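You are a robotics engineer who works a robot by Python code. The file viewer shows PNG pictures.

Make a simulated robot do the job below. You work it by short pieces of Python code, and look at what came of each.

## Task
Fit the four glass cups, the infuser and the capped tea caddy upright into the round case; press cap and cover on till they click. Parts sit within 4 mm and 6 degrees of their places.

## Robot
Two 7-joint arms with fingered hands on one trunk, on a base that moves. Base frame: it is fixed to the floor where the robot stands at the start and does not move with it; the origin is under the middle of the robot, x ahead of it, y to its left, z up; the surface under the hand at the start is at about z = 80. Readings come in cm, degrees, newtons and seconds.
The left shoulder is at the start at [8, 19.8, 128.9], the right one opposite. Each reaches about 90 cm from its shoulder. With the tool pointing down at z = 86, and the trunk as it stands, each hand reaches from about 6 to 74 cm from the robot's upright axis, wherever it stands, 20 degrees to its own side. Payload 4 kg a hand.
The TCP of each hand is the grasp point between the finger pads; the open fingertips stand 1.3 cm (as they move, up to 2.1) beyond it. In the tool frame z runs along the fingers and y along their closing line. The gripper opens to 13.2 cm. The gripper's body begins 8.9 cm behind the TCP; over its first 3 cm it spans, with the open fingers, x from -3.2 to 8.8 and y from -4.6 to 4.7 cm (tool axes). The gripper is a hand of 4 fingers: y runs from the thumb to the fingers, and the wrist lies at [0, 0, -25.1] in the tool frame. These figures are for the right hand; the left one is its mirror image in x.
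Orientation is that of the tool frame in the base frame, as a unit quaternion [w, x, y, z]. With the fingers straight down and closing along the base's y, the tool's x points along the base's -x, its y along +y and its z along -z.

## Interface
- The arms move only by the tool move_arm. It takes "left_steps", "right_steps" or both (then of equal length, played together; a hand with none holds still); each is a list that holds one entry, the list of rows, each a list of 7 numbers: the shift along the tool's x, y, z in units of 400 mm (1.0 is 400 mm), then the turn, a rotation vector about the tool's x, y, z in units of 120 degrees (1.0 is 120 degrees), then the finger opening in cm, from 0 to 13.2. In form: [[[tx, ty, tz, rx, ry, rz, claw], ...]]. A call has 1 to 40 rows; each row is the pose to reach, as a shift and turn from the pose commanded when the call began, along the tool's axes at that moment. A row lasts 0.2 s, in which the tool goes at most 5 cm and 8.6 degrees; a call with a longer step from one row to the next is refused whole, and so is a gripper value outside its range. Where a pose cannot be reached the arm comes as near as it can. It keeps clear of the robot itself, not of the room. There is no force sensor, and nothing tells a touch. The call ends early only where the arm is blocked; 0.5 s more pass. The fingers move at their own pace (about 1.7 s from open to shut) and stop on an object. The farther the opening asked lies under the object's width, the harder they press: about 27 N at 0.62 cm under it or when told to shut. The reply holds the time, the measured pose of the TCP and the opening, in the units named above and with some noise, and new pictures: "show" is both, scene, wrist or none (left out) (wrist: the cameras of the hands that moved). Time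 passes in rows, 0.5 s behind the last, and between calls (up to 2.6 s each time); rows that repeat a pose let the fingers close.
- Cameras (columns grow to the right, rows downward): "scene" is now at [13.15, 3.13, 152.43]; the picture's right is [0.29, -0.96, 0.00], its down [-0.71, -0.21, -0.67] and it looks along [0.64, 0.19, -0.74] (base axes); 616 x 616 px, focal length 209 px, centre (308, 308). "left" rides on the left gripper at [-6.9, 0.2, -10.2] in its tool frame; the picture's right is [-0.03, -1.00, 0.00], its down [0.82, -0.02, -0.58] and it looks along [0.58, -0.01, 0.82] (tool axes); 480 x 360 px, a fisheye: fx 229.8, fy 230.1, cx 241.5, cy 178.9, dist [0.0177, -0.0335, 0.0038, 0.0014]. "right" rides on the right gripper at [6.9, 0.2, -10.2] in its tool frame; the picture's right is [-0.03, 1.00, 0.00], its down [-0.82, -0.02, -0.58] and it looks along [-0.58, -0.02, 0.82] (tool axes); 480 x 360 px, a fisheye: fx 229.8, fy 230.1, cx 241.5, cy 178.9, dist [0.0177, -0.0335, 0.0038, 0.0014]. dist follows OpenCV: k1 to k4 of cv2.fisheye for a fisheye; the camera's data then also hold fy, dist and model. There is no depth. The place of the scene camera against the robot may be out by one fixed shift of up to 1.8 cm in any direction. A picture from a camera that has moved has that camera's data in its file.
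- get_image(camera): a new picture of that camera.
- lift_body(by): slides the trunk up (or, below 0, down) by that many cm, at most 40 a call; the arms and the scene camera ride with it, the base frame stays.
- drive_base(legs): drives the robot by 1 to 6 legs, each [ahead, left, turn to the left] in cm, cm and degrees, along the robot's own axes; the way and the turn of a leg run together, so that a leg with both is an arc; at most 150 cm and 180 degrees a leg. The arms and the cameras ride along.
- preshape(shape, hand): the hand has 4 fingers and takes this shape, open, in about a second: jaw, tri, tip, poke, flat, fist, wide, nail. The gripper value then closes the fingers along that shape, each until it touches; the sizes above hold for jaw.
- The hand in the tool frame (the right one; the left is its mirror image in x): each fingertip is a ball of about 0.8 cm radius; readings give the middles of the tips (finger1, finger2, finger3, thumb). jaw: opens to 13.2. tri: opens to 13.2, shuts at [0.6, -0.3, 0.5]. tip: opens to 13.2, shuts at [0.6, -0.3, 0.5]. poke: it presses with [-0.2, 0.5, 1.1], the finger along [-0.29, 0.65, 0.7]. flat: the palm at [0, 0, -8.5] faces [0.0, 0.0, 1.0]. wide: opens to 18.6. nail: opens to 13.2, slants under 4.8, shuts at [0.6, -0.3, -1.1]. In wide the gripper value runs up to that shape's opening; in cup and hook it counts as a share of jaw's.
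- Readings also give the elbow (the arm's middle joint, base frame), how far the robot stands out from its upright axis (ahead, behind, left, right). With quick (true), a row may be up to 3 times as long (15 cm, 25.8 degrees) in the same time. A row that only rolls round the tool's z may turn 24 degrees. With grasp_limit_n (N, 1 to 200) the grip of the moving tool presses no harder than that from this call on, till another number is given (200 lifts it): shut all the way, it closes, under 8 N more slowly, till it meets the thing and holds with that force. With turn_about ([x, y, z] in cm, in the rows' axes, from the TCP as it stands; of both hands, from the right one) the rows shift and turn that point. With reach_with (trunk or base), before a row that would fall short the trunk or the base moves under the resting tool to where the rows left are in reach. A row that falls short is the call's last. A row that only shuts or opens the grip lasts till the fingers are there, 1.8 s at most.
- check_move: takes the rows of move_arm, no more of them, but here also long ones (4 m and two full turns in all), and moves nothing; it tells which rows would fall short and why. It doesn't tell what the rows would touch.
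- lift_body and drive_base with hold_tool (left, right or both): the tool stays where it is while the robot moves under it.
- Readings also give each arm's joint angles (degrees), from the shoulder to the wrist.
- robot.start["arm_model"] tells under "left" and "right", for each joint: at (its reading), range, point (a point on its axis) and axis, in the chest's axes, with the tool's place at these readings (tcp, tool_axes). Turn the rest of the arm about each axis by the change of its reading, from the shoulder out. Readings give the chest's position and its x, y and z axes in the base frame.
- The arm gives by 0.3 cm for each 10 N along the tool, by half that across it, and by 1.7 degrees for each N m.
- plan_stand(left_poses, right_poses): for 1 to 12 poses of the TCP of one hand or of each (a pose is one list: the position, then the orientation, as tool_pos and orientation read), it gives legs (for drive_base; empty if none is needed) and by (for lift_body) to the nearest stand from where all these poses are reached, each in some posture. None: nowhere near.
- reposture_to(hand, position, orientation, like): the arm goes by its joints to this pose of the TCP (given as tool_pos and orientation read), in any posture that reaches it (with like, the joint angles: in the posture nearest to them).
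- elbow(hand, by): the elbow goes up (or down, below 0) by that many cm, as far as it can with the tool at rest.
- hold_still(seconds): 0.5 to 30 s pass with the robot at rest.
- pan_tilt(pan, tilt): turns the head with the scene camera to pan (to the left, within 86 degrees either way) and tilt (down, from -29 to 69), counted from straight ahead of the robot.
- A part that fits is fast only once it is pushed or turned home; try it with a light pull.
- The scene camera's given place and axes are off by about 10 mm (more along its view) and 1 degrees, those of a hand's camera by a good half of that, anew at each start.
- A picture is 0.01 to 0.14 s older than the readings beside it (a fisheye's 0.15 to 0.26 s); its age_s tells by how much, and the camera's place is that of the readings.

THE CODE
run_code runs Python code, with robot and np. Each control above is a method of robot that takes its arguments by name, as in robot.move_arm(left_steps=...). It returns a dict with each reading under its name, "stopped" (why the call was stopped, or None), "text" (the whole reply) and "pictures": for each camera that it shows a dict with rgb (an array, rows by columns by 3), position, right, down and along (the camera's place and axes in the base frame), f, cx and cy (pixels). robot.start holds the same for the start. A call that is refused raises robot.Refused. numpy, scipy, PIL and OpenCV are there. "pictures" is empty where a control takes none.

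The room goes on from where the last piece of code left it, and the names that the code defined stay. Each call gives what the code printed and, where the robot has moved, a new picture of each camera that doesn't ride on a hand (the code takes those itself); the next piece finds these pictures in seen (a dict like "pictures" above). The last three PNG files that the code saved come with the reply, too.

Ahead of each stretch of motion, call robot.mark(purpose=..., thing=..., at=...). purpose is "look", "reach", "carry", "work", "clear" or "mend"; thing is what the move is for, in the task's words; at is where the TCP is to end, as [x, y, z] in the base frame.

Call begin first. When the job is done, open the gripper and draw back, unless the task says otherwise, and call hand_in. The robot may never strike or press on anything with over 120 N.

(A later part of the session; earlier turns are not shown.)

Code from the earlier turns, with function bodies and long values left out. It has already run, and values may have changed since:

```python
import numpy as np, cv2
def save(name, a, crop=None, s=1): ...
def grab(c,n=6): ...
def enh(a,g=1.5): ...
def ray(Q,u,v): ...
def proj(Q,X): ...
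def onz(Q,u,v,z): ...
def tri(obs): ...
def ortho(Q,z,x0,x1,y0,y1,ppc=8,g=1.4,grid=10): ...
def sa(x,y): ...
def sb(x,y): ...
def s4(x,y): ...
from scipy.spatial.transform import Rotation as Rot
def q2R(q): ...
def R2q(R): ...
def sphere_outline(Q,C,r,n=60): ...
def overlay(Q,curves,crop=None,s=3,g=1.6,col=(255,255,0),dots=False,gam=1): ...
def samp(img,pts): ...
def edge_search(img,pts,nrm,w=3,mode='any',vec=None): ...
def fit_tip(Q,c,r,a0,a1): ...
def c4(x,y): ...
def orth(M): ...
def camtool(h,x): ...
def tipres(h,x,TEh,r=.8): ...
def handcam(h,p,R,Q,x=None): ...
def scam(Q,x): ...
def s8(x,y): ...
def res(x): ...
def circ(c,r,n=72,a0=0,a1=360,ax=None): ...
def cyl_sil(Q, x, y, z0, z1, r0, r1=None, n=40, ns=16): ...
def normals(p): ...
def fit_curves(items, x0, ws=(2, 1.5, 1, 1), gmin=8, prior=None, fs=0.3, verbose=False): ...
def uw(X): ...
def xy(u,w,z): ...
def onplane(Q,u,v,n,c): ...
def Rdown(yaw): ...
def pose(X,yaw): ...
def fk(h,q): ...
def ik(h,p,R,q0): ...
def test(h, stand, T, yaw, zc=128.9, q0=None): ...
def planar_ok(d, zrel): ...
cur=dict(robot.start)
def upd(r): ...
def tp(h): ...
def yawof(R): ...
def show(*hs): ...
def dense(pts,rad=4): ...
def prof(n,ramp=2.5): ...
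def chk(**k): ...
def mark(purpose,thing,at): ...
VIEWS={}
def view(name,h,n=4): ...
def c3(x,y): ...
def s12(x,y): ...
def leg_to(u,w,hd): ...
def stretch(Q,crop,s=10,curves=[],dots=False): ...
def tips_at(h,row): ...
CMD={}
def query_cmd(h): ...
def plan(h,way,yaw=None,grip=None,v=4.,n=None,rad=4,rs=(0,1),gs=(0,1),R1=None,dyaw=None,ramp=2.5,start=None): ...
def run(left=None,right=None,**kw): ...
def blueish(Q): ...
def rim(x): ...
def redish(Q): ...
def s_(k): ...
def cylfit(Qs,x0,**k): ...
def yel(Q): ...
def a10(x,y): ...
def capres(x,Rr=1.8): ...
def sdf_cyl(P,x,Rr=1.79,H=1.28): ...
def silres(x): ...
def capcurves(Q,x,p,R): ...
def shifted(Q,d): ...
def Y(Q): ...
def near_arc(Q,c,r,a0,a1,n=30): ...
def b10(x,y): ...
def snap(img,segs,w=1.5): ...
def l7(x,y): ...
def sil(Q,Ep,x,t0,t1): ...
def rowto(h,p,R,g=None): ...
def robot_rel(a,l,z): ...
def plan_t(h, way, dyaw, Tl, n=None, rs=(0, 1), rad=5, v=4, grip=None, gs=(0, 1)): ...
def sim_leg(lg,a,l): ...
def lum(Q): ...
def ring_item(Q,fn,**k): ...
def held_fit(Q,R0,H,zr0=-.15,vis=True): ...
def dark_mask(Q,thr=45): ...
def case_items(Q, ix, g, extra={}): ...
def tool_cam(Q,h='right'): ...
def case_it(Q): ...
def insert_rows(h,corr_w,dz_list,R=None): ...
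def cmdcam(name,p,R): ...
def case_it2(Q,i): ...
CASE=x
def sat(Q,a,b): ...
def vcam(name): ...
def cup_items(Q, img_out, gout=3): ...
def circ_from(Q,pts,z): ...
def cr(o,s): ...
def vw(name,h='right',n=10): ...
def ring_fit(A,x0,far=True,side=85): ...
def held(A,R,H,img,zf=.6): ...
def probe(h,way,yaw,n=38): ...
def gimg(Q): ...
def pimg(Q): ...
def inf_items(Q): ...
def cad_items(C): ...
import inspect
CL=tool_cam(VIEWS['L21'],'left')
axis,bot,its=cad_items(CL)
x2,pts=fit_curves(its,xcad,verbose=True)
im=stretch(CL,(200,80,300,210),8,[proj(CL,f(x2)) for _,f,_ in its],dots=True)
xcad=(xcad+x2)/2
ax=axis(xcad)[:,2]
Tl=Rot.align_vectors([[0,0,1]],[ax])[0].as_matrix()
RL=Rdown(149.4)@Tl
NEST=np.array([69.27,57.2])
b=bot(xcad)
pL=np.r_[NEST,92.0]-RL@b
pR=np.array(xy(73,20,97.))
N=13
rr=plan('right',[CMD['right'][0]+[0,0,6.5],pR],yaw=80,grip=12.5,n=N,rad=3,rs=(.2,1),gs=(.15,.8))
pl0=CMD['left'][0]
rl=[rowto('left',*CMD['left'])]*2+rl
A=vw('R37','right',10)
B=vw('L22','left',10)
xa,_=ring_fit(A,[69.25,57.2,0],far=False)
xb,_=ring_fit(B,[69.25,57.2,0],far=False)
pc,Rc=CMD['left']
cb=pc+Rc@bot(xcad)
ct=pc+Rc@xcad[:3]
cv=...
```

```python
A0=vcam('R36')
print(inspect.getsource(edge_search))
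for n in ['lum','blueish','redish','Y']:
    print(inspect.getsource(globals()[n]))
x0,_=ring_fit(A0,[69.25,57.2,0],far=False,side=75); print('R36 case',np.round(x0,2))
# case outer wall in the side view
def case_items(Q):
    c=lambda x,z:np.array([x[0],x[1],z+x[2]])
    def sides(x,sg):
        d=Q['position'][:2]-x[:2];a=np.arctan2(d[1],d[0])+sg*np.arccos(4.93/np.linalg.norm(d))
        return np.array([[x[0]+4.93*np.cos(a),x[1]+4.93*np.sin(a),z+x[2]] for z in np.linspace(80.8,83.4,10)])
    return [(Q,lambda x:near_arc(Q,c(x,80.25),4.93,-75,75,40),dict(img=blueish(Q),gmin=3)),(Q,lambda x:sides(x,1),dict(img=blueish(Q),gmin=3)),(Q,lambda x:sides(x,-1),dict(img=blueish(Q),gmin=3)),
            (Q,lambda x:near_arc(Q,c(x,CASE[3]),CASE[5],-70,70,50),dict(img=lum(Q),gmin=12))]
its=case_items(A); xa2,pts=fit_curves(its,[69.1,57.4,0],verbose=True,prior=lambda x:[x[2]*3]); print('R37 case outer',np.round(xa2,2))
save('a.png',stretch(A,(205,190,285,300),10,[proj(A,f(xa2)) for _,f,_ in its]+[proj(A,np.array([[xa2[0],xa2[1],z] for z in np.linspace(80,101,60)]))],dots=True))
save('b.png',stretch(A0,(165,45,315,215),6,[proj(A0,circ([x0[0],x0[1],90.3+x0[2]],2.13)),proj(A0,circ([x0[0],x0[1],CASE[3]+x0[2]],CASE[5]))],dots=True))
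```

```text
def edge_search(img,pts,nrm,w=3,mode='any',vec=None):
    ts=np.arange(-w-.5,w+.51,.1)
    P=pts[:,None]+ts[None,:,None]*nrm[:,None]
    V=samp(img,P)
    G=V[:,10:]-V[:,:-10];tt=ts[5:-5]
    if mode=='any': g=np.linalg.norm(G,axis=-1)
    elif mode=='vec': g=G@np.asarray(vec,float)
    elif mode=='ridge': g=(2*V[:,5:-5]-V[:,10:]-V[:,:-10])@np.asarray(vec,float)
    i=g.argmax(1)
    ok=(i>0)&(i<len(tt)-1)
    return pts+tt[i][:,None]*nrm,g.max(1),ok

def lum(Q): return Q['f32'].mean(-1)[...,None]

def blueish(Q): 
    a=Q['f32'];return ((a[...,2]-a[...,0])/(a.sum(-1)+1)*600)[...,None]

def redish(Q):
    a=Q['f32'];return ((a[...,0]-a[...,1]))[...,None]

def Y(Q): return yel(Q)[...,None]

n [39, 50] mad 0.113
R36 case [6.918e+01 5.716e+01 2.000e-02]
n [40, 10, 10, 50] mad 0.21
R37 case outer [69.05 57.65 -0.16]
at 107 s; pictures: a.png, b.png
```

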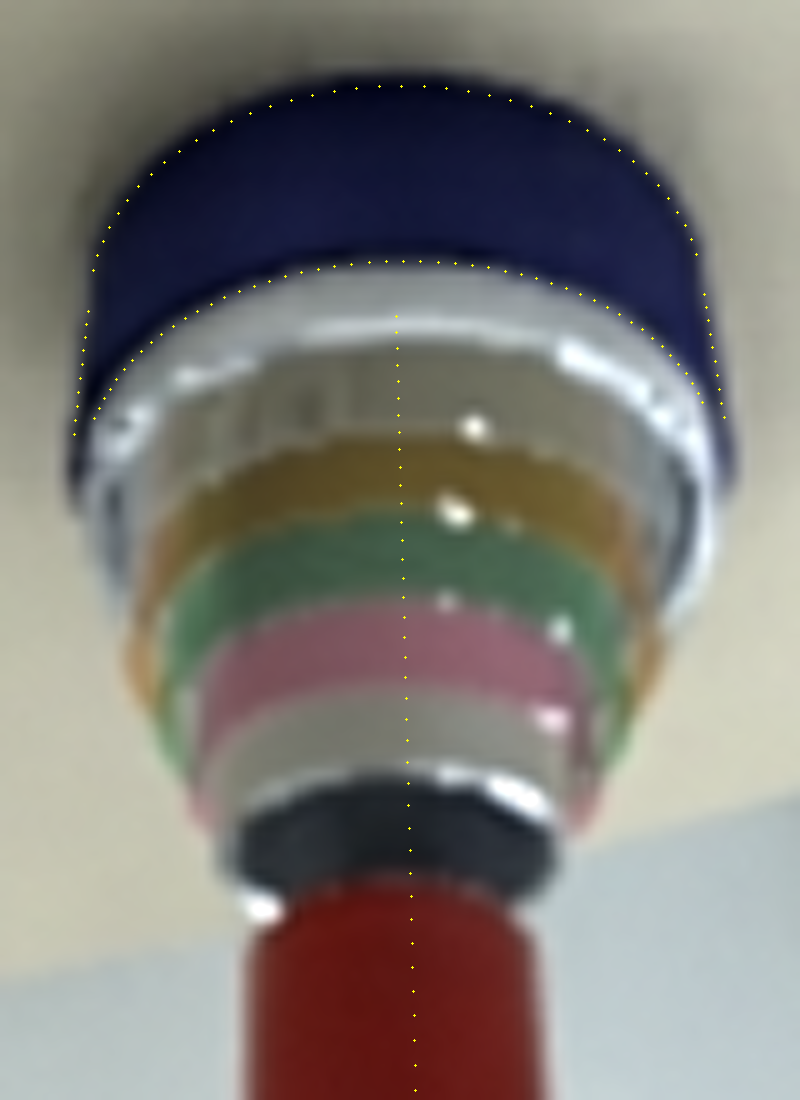

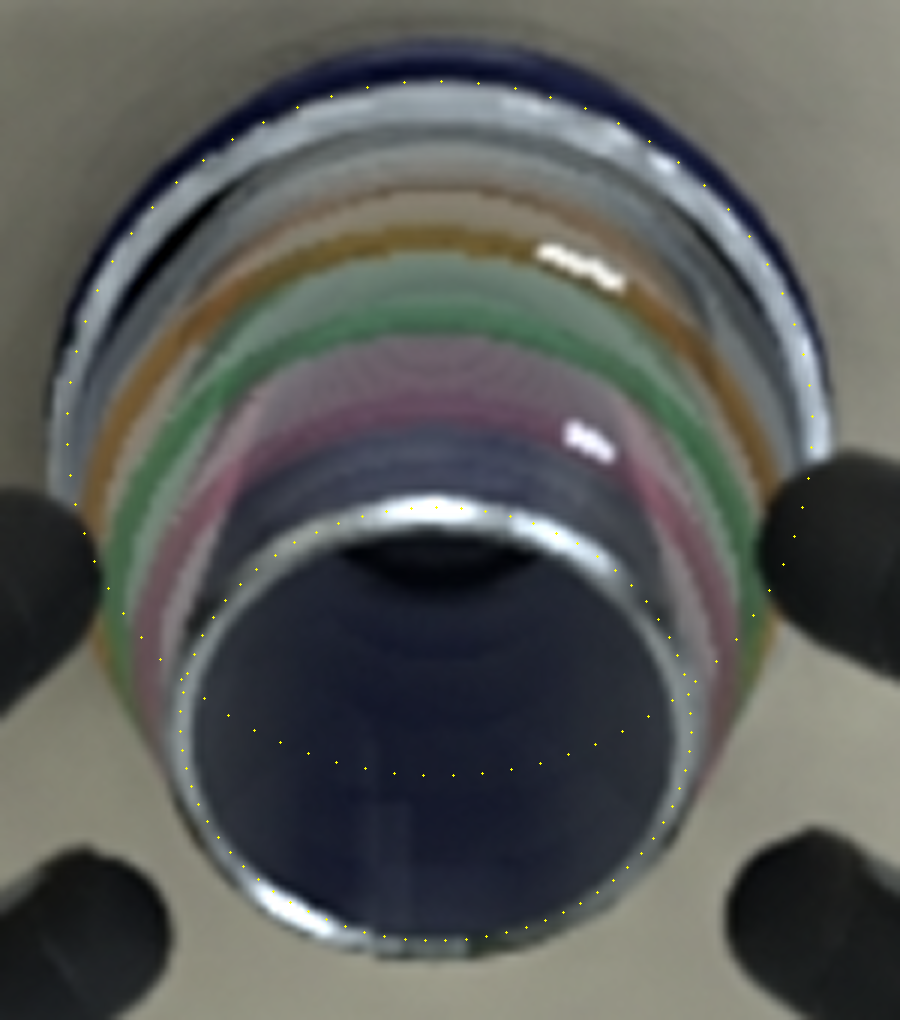

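```python
def chroma(Q):
    a=Q['f32'];return a/(a.sum(-1,keepdims=True)+1)*400
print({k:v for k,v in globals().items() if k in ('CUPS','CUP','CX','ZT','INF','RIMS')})
def fit_ring(Q,c0,z,r,a0,a1,img,gmin,free='xyr'):
    its=[(Q,lambda x:near_arc(Q,np.array([x[0],x[1],z]),x[2],a0,a1,40),dict(img=img,gmin=gmin))]
    x,p=fit_curves(its,[c0[0],c0[1],r],ws=(2,1.5,1,1),verbose=False)
    return x,its[0][1](x),p[0]
out=[]
for Q,c0,nm in ((A,xa2,'R37'),(B,xb,'L22')):
    d=c0[:2]-Q['position'][:2];d/=np.linalg.norm(d);lat=np.array([-d[1],d[0]])
    print(nm,'along',np.round(d,2),'lat',np.round(lat,2))
    cvs=[]
    for name,z,r in (('blue',86.43,3.85),('orange',87.4,3.42),('green',88.6,2.98),('pink',89.65,2.55),('inf',90.3,2.03)):
        x,cv,p=fit_ring(Q,c0,z+c0[2],r,-70,70,chroma(Q) if name!='inf' else lum(Q),2)
        print(name,'along %.2f lat %.2f r %.2f'%((x[:2]-c0[:2])@d,(x[:2]-c0[:2])@lat,x[2]),len(p));cvs.append(p)
    out.append(cvs)
save('a.png',stretch(A,(205,190,285,300),10,out[0],dots=True)); save('b.png',stretch(B,(205,45,295,135),11,out[1],dots=True))
```

```text
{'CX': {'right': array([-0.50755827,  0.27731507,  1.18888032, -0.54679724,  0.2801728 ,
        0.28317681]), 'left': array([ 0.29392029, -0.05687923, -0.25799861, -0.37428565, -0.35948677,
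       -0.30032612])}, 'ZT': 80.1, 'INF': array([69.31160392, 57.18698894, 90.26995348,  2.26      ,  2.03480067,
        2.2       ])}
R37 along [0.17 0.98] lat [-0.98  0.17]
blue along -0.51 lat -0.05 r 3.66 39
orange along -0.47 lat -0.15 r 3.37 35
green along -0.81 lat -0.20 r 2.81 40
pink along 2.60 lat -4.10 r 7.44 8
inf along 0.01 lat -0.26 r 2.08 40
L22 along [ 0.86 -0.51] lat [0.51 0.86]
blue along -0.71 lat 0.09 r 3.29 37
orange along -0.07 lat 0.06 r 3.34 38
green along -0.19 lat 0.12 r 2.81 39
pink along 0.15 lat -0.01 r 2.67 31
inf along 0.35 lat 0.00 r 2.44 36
at 107 s; pictures: a.png, b.png
```

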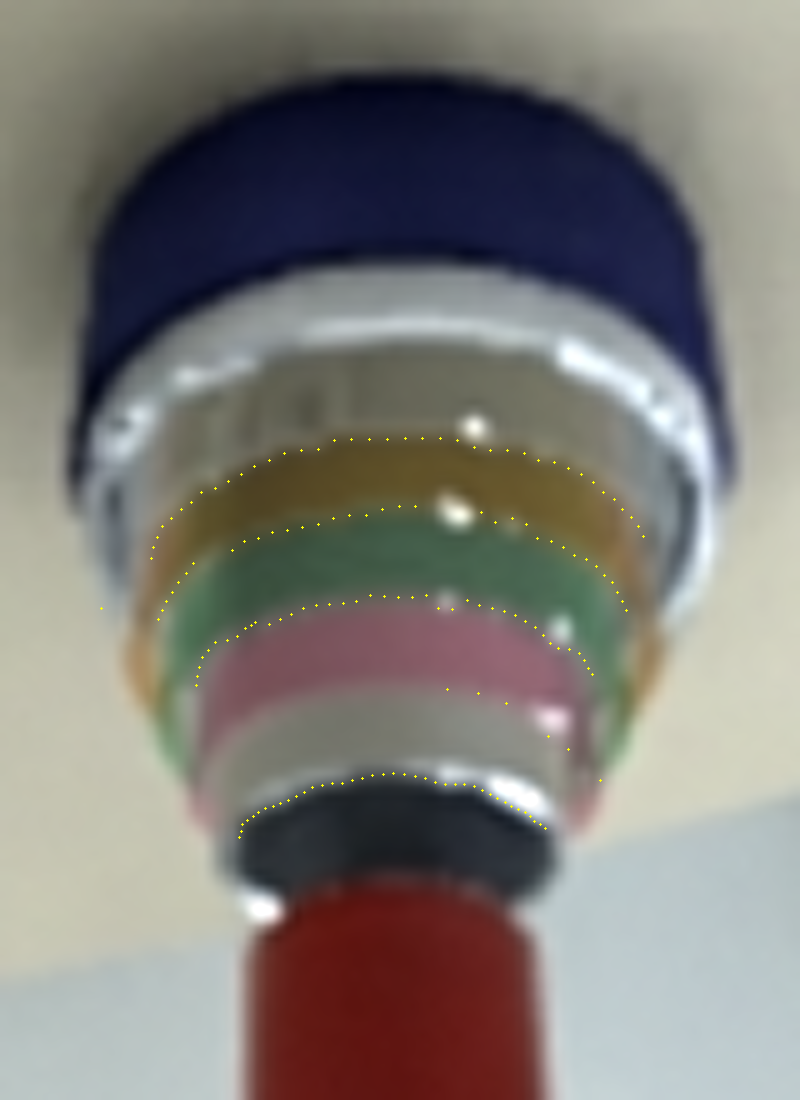

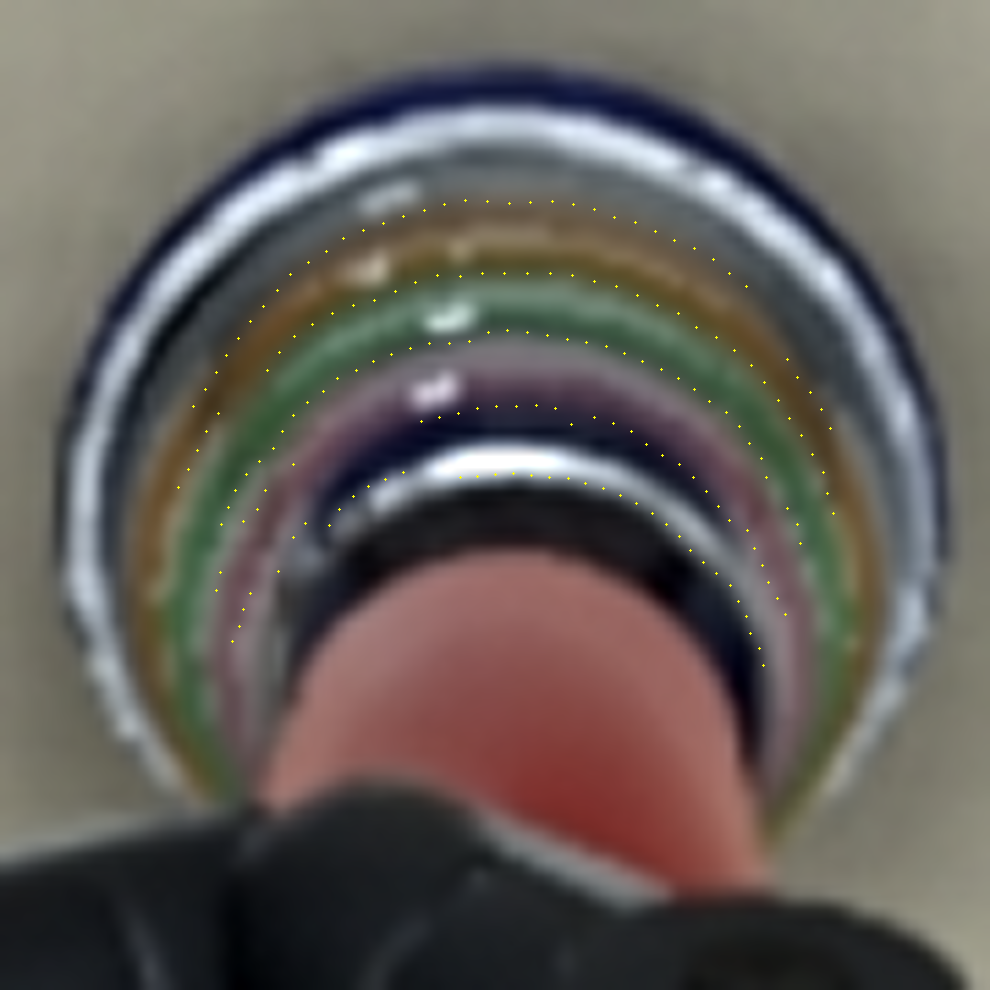

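```python
# vertical check in R37: wall corner, and fits of the caddy
def caddy_side(Q):
    def sides(x,sg):
        out=[]
        for z in np.linspace(92.6,98.4,14):
            c=np.array([x[0]+x[2]*(z-92),57.2+.0,z]);d=Q['position'][:2]-c[:2];a=np.arctan2(d[1],d[0])+sg*np.arccos(x[1]/np.linalg.norm(d))
            out.append(c+[x[1]*np.cos(a),x[1]*np.sin(a),0])
        return np.array(out)
    return [(Q,lambda x:sides(x,1),dict(img=redish(Q),gmin=3)),(Q,lambda x:sides(x,-1),dict(img=redish(Q),gmin=3)),
            (Q,lambda x:near_arc(Q,np.array([x[0],57.2,x[3]]),x[1],-45,45,14),dict(img=redish(Q),gmin=3))]
its=caddy_side(A);xc,pc_=fit_curves(its,[69.27,1.85,0,91.8],verbose=True);print('caddy x,r,slope,zb',np.round(xc,3),np.degrees(xc[2]))
# infuser mouth at y=57.2
its2=[(A,lambda x:near_arc(A,np.array([x[0],57.2,x[2]]),x[1],-118,118,60),dict(img=lum(A),gmin=6))]
xi,pi_=fit_curves(its2,[69.22,2.03,90.5],verbose=True);print('infuser x,r,z',np.round(xi,3))
its3=case_items(A);xk,pk=fit_curves(its3,[69.0,57.2,0.2],verbose=True,prior=lambda x:[(x[1]-57.2)*100]);print('case at y=57.2',np.round(xk,3))
save('a.png',stretch(A,(205,190,285,345),7,pc_+pi_+pk,dots=True))
# verticals of the room
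vl=[]
for u,v in ((313,308),(400,250),(455,220),(186,292)):
    P=onz(A,u,v,0 if u>300 else 80.1);vl.append(proj(A,np.array([P+[0,0,z] for z in np.linspace(0,90 if u>300 else 20,40)])))
save('b.png',stretch(A,(160,200,480,360),4,vl,dots=True))
```

```text
n [14, 14, 14] mad 0.1
caddy x,r,slope,zb [ 6.9240e+01  1.7890e+00 -1.5000e-02  9.1734e+01] -0.8806565672415656
n [60] mad 0.204
infuser x,r,z [69.156  2.039 90.381]
n [39, 3, 8, 50] mad 0.219
case at y=57.2 [68.991 57.2    0.34 ]
at 107 s; pictures: a.png, b.png
```

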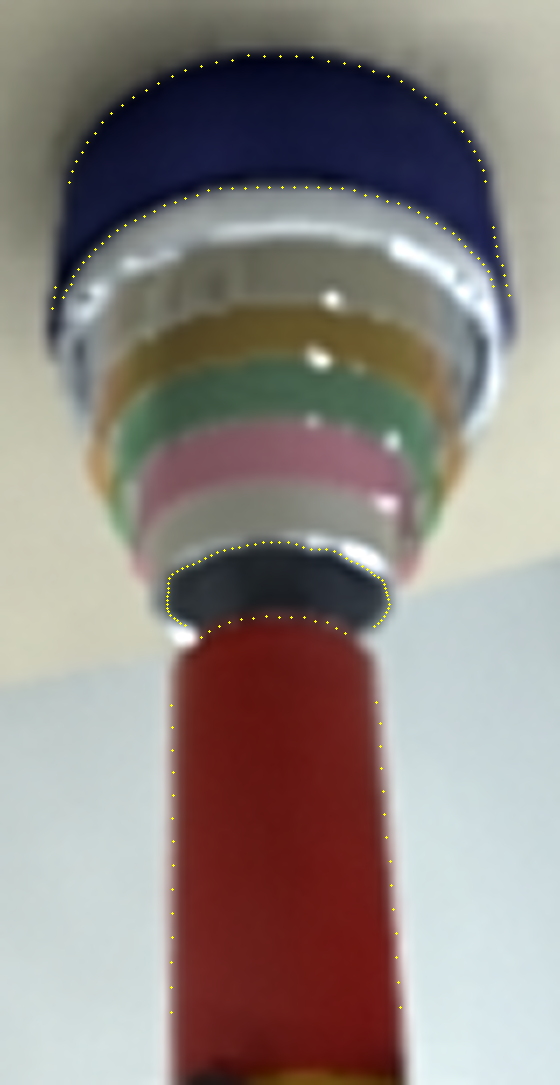

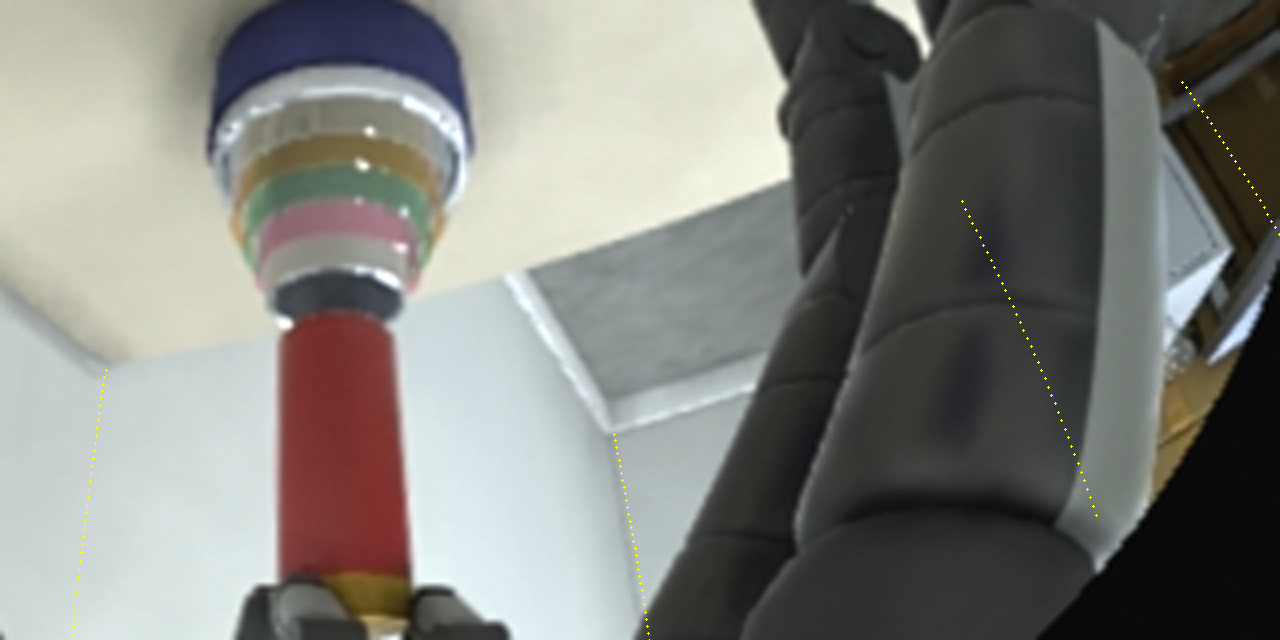

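```python
Vs=[A0,A,B]
# x: per view case offset (3x3), infuser rel (dx,dy,z,r), shoulder r, neck inner r
def cc(x,i,z): return np.array([x[3*i],x[3*i+1],z+x[3*i+2]])
its=[]
for i,Q in enumerate(Vs):
    sd=[75,75,100][i]
    its.append((Q,lambda x,i=i,Q=Q,sd=sd:near_arc(Q,cc(x,i,CASE[3]),CASE[5],-sd,sd,50),dict(img=lum(Q),gmin=12)))
    if i!=1: its.append((Q,lambda x,i=i,Q=Q,sd=sd:near_arc(Q,cc(x,i,CASE[2]),CASE[4],-sd+10,sd-10,50),dict(img=lum(Q),gmin=8)))
    its.append((Q,lambda x,i=i,Q=Q:near_arc(Q,cc(x,i,x[13]),x[14],-70,70,40),dict(img=blueish(Q),gmin=3)))
    a=[179,118,95][i]
    its.append((Q,lambda x,i=i,Q=Q,a=a:near_arc(Q,cc(x,i,x[11])+[x[9],x[10],0],x[12],-a,a,70),dict(img=lum(Q),gmin=5,mode='vec',vec=[1.0])))
# sign of the normal: test both
x00=np.r_[x0,xk,xb,.15,.1,90.15,2.05,80.2,4.93]
p=proj(A0,its[3][1](x00));n=normals(p);sg=np.sign(((p-p.mean(0))*n).sum(1).mean());print('outward',sg)
for it in its:
    if it[2].get('mode')=='vec': it[2]['vec']=[sg]
xj,pj=fit_curves(its,x00,ws=(2.5,2,1.5,1,1),verbose=True,prior=lambda x:[(x[2])*2,(x[5])*2,(x[8])*2])
print(np.round(xj[:9].reshape(3,3),2),np.round(xj[9:],3))
cv=lambda Q:[proj(Q,f(xj)) for q,f,_ in its if q is Q]
save('a.png',stretch(A0,(165,45,315,215),5,cv(A0),dots=True));save('b.png',stretch(A,(205,190,285,300),8,cv(A),dots=True));save('c.png',stretch(B,(205,45,295,135),10,cv(B),dots=True))
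```

```text
outward -1.0
n [39, 50, 28, 60, 50, 40, 70, 45, 49, 36, 64] mad 0.2
[[ 6.919e+01  5.715e+01 -1.000e-02]
 [ 6.901e+01  5.746e+01  9.000e-02]
 [ 6.916e+01  5.717e+01  1.000e-02]] [ 0.228  0.097 90.077  2.082 80.074  4.897]
at 107 s; pictures: a.png, b.png, c.png
```

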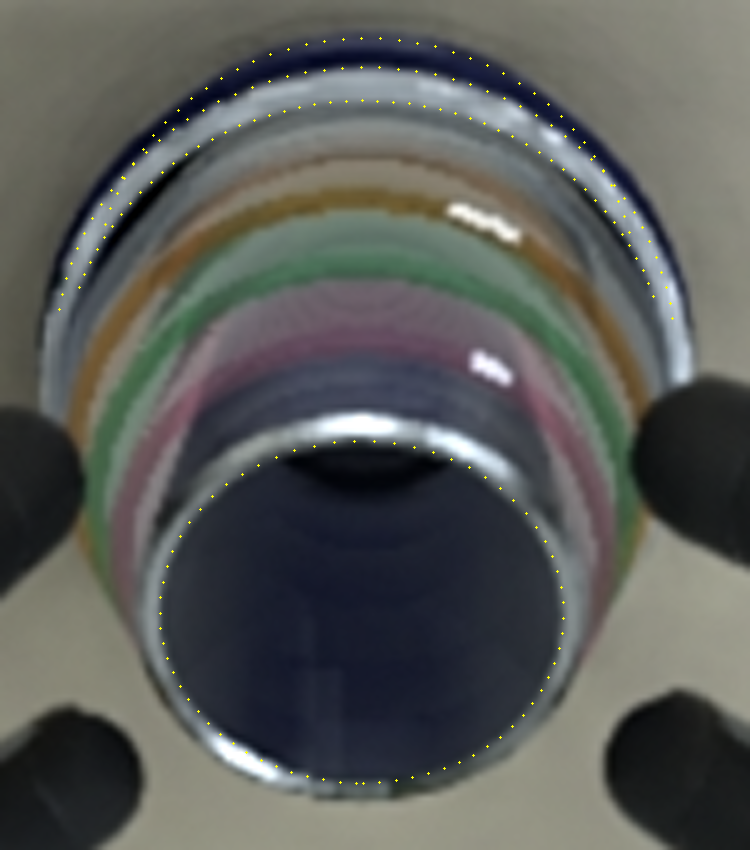

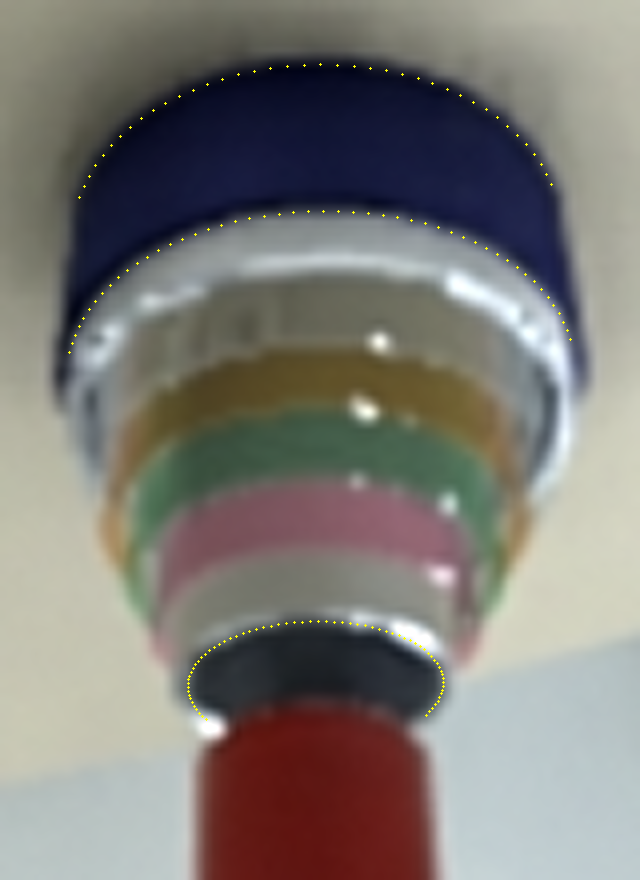

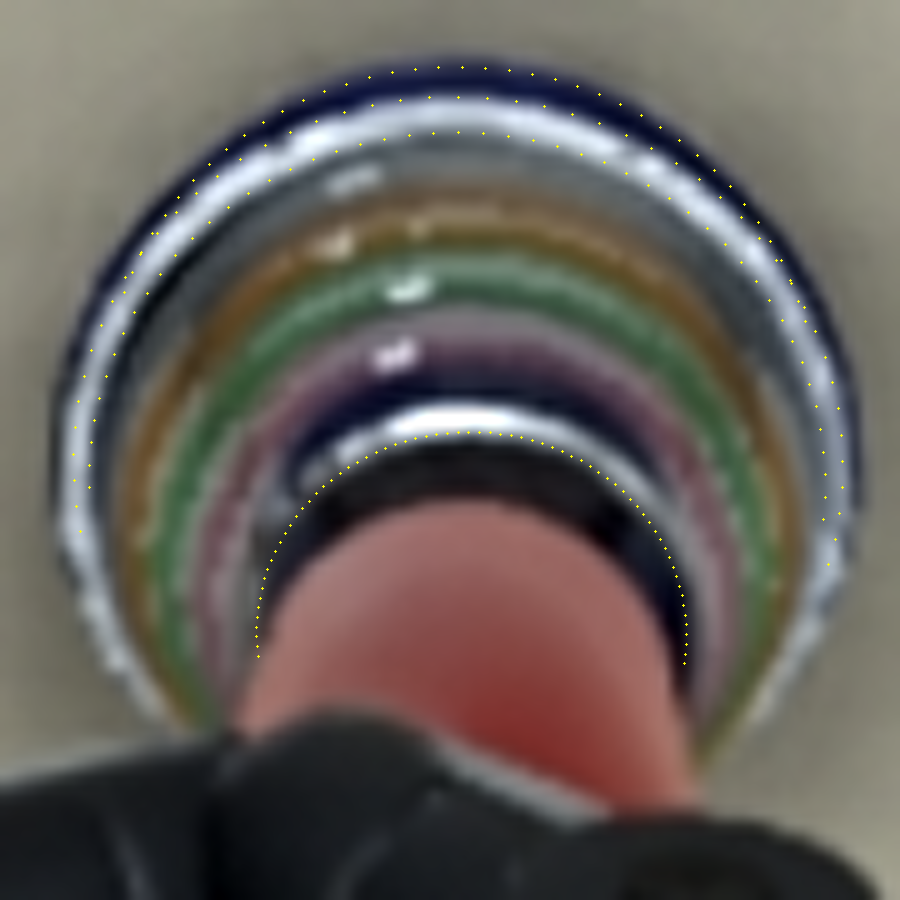

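```python
pc,Rc=CMD['left']
Rn=Rot.from_rotvec(np.radians([0,0.8,0])).as_matrix()   # top toward +x
foot=np.array([69.39,57.13,91.55])
foot1=foot+[-.11,.13,0]
p1=foot1+Rn@(pc-foot);R1=Rn@Rc
rows=[rowto('left',p1-[0,0,d],R1) for d in (.3,.9,1.5,2.3,3.6,5.2,6.8,7.8,8.2)]
chk(left=rows)
mark('carry','capped tea caddy',p1-[0,0,8.2])
run(left=rows)
A=vw('R38','right',10); B=vw('L23','left',10)
CL=tool_cam(VIEWS['L23'],'left')
save('a.png',stretch(A,(205,190,285,345),6)); save('b.png',B['f32'].astype(np.uint8),None,2)
d=np.abs(VIEWS['L23']['f32']-VIEWS['L22']['f32']).mean(-1)
save('c.png',np.hstack([np.array(stretch(vcam('L22'),(200,70,300,210),5)),np.array(stretch(B,(200,70,300,210),5))]))
print(cur['left_fingertips'])
```

```text
[9] every row is in reach
left fingertips at the last pose, as now bent (base frame): [[67.0, 57.2, 93.0], [69.9, 55.1, 92.8], [71.5, 57.8, 92.5], [67.1, 58.0, 93.2]]
t 109.0 stopped None base [28.01, 40.05, 32.9] chest [28.14, 40.17, 142.69]
left xyz [69.02 56.98 93.14] uw [81.02 38.03 93.14] yaw 149.3 tilt [-2.23 -1.65] grip 1.09 q [-37.1, 2.8, 43.1, 53.7, 136.7, 127.1, 18.7] elbow [ 53.  48. 117.]
left meas-cmd [ 0.08 -0.02  0.04] [ 0.11  0.26 -0.05]
["left joints allow a turn about the tool's z of: [200.0, -160.0]"]
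R38 cam in tool [ 7.    0.16 -9.96] [-0.5789 -0.0152  0.8152] [-2.720e-02  9.996e-01 -7.000e-04]
L23 cam in tool [ -6.97   0.17 -10.08] [ 0.5775 -0.0142  0.8163] [-2.510e-02 -9.996e-01  3.000e-04]
[[-1.8, 0.78, 0.23], [1.76, 1.13, 0.32], [1.81, -1.97, 0.48], [-2.12, 0.2, -0.12]]
at 109 s; pictures: scene, a.png, b.png, c.png
```

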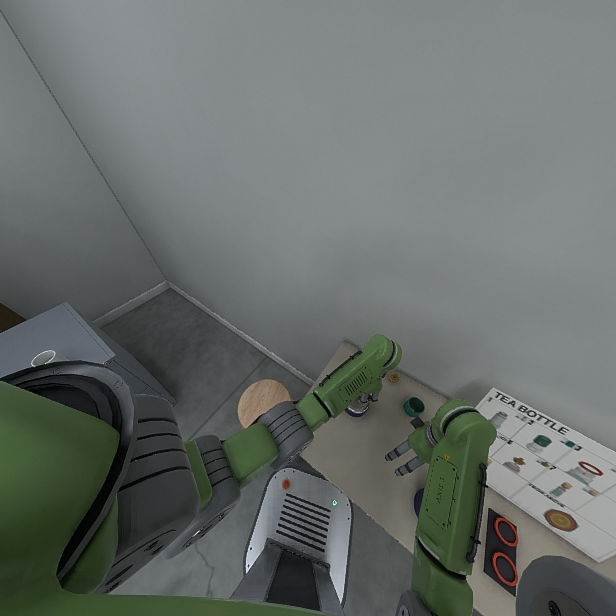

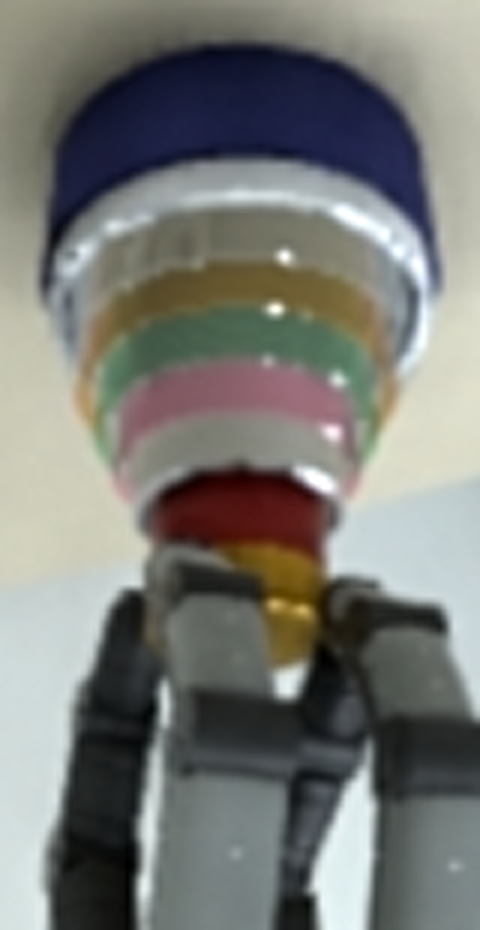

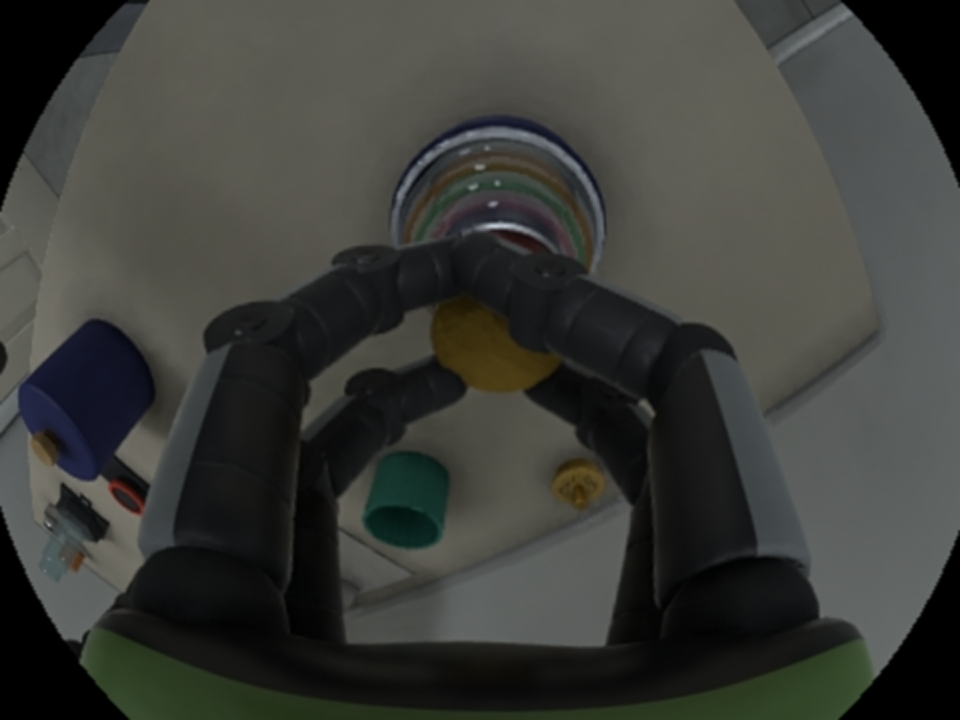

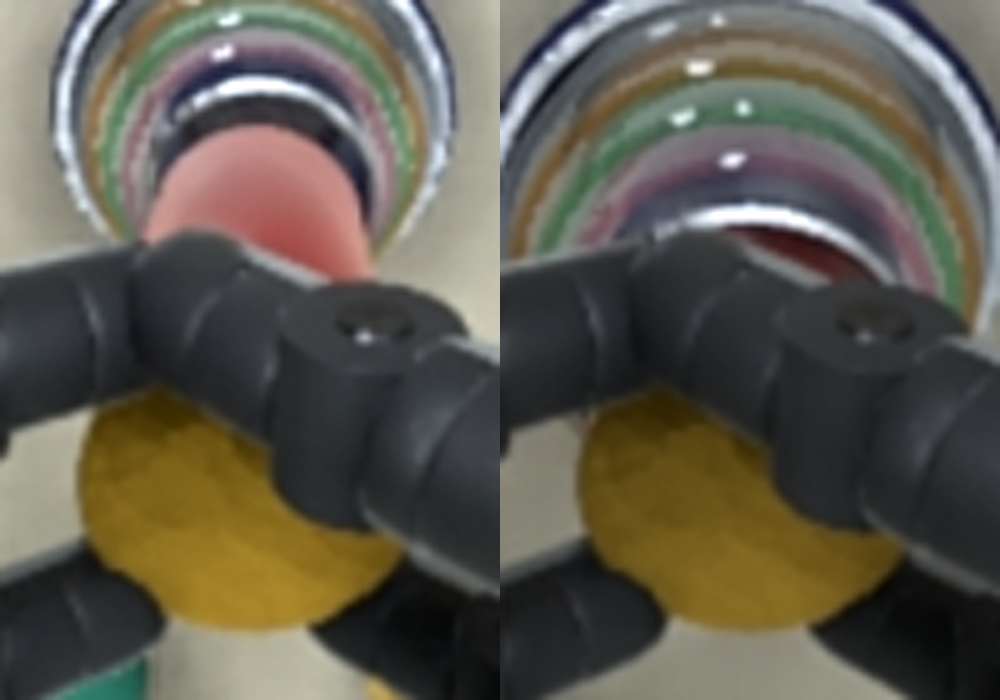

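```python
pc,Rc=CMD['left']
sh=np.array([-.24,-.11,0])
tx=Rc[:,0]*[1,1,0]
rows=[rowto('left',pc+sh*.6-[0,0,.35],Rc),rowto('left',pc+sh-[0,0,.65],Rc),rowto('left',pc+sh-[0,0,.75],Rc)]
mark('carry','capped tea caddy',pc+sh-[0,0,.75])
run(left=rows)
A=vw('R39','right',8); B=vw('L24','left',8)
pc,Rc=CMD['left']
rows=[rowto('left',pc-tx*a+[0,0,d],Rc,6.) for a,d in ((.12,.45),(.22,1.0),(.25,1.8),(.25,3.2),(.25,5),(.25,6))]
mark('clear','capped tea caddy',pc+[0,0,6])
run(left=rows)
A=vw('R40','right',10); B=vw('L25','left',10)
save('a.png',np.hstack([np.array(stretch(vcam(n),(205,190,285,320),6)) for n in ('R38','R39','R40')])); save('b.png',B['f32'].astype(np.uint8),None,2)
save('c.png',stretch(B,(190,45,305,170),8))
```

```text
t 109.8 stopped None base [28.01, 40.05, 32.9] chest [28.09, 40.16, 142.7]
left xyz [68.79 56.87 92.47] uw [80.77 37.98 92.47] yaw 149.1 tilt [-2.15 -1.78] grip 1.09 q [-37.3, 2.6, 42.4, 54.1, 137.4, 126.0, 19.5] elbow [ 53.  49. 117.]
left meas-cmd [ 0.09 -0.02  0.12] [-0.03  0.18 -0.27]
["left joints allow a turn about the tool's z of: [200.0, -150.0]"]
R39 cam in tool [ 7.    0.16 -9.96] [-0.5791 -0.0154  0.8151] [-2.720e-02  9.996e-01 -5.000e-04]
L24 cam in tool [ -6.91   0.22 -10.35] [ 0.5768 -0.0175  0.8166] [-0.0277 -0.9996 -0.0019]
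t 111.5 stopped None base [28.01, 40.05, 32.9] chest [28.12, 40.17, 142.69]
left xyz [68.63 56.83 98.44] uw [80.61 37.98 98.44] yaw 149.1 tilt [-2.15 -1.78] grip 6.02 q [-37.3, -0.6, 53.0, 54.0, 128.9, 138.9, 11.1] elbow [ 53.  48. 118.]
left meas-cmd [ 0.15 -0.19  0.09] [-0.03  0.18 -0.27]
["left joints allow a turn about the tool's z of: [200.0, -180.0]"]
R40 cam in tool [ 7.    0.18 -9.96] [-0.579  -0.0172  0.8151] [-0.0272  0.9996  0.0018]
L25 cam in tool [ -7.13   0.11 -10.12] [ 0.5761 -0.0154  0.8173] [-0.0268 -0.9996 -0.    ]
at 111 s; pictures: scene, a.png, b.png, c.png
```

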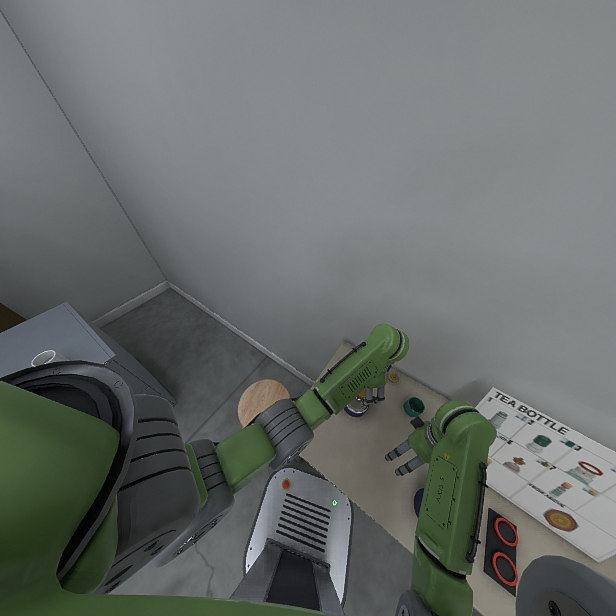

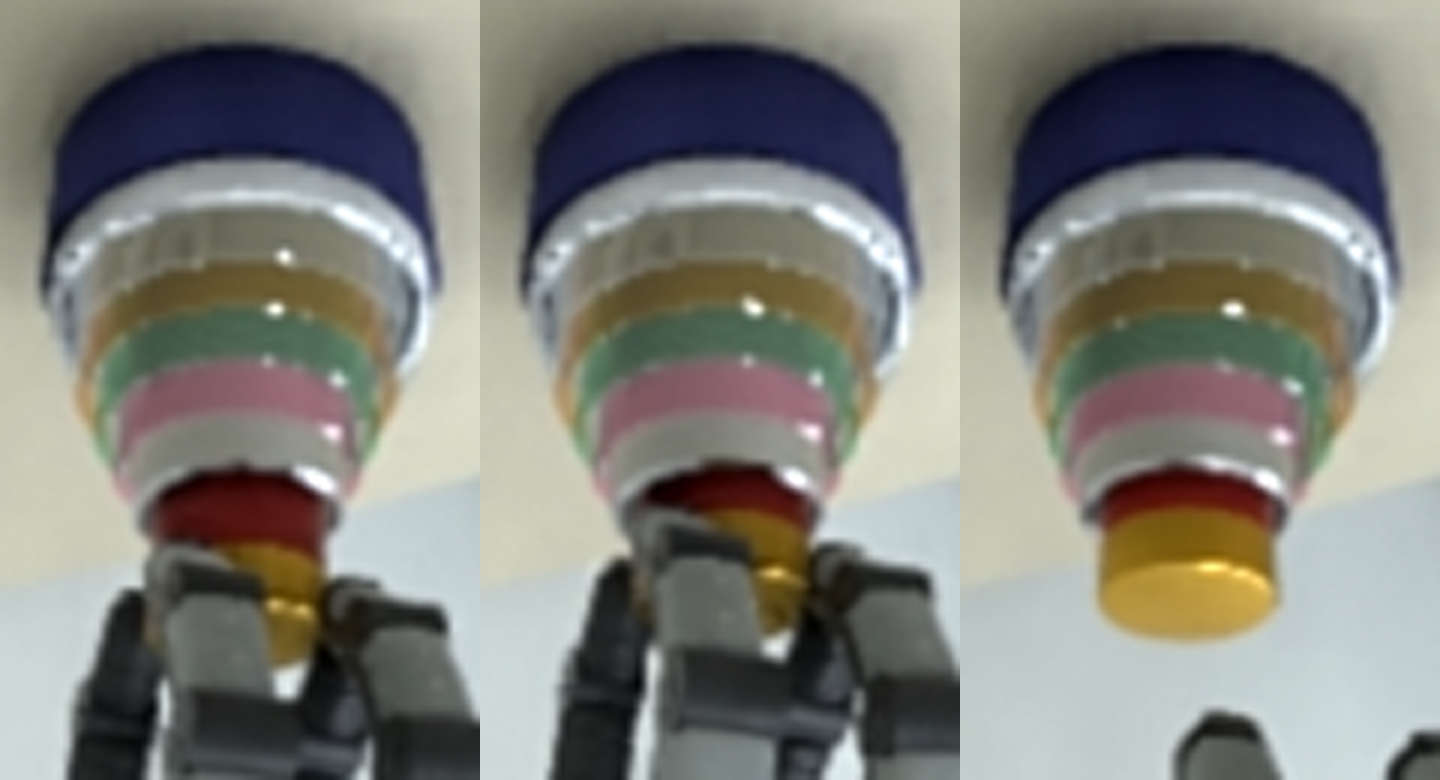

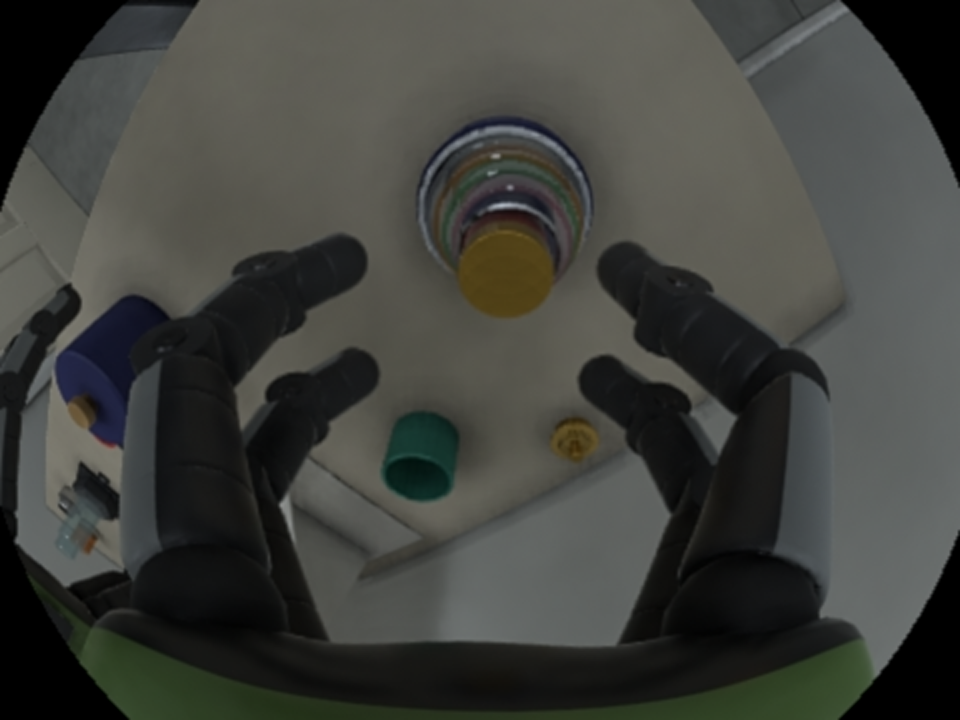

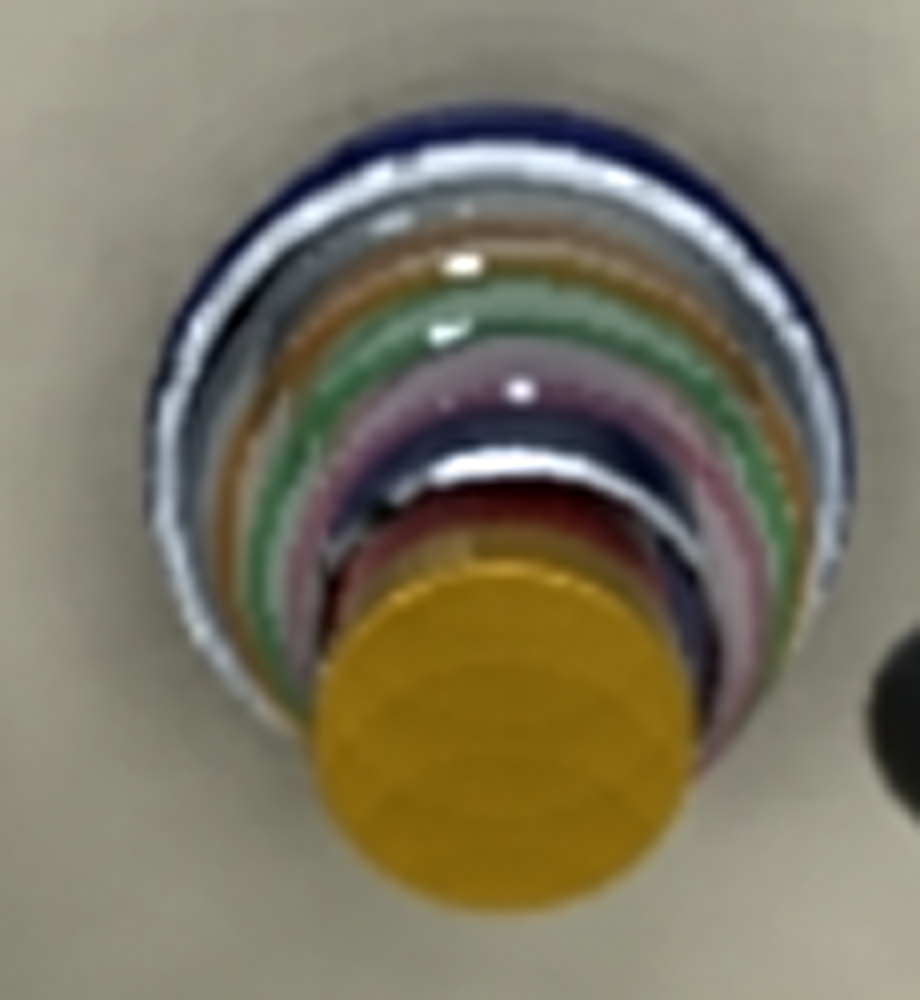

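```python
def case_joint(Q,x0,side,inner):
    c=lambda x,z:np.array([x[0],x[1],z+x[2]])
    its=[(Q,lambda x:near_arc(Q,c(x,CASE[3]),CASE[5],-side,side,50),dict(img=lum(Q),gmin=12)),(Q,lambda x:near_arc(Q,c(x,80.074),4.897,-70,70,40),dict(img=blueish(Q),gmin=3))]
    if inner: its.append((Q,lambda x:near_arc(Q,c(x,CASE[2]),CASE[4],-side+10,side-10,50),dict(img=lum(Q),gmin=8)))
    return fit_curves(its,x0,ws=(2.5,2,1.5,1,1),verbose=True,prior=lambda x:[x[2]*4])[0]
ka=case_joint(A,xj[3:6],75,False);kb=case_joint(B,xj[6:9],100,True);print(np.round(ka,2),np.round(kb,2))
ka37=case_joint(vcam('R37'),xj[3:6],75,False);print(np.round(ka37,2))
def cap_fit(A,B,ka,kb,x0=(.5,0,91.9,1.85)):
    c=lambda x,k:np.array([x[0]+k[0],x[1]+k[1],x[2]+k[2]])
    def sides(Q,k,x,sg):
        cc_=c(x,k);d=Q['position'][:2]-cc_[:2];a=np.arctan2(d[1],d[0])+sg*np.arccos(x[3]/np.linalg.norm(d))
        return np.array([cc_+[x[3]*np.cos(a),x[3]*np.sin(a),-z] for z in np.linspace(.1,.9,6)])
    its=[(B,lambda x:near_arc(B,c(x,kb),x[3],85,275,50),dict(img=Y(B),gmin=5)),(A,lambda x:near_arc(A,c(x,ka),x[3],100,260,30),dict(img=Y(A),gmin=5)),
         (A,lambda x:sides(A,ka,x,1),dict(img=Y(A),gmin=5)),(A,lambda x:sides(A,ka,x,-1),dict(img=Y(A),gmin=5))]
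    x,p=fit_curves(its,x0,ws=(4,3,2,1.5,1,1),verbose=True);return x,its
xcap,its=cap_fit(A,B,ka,kb);print('cap',np.round(xcap,2))
cvA=[proj(A,f(xcap)) for q,f,_ in its if q is A];cvB=[proj(B,f(xcap)) for q,f,_ in its if q is B]
vlA=proj(A,np.array([[ka[0],ka[1],z+ka[2]] for z in np.linspace(80,93,40)]));vlB=proj(B,np.array([[kb[0],kb[1],z+kb[2]] for z in np.linspace(80,93,40)]))
save('a.png',stretch(A,(205,190,285,305),11,cvA+[vlA],dots=True));save('b.png',stretch(B,(200,50,305,165),10,cvB+[vlB],dots=True))
```

```text
n [50, 40] mad 0.1
n [48, 35, 49] mad 0.2
[ 6.907e+01  5.757e+01 -5.000e-02] [69.23 57.18  0.31]
n [50, 40] mad 0.103
[69.04 57.59 -0.07]
n [50, 24, 0, 0] mad 0.094
cap [2.300e-01 2.000e-02 9.236e+01 1.820e+00]
at 111 s; pictures: a.png, b.png
```

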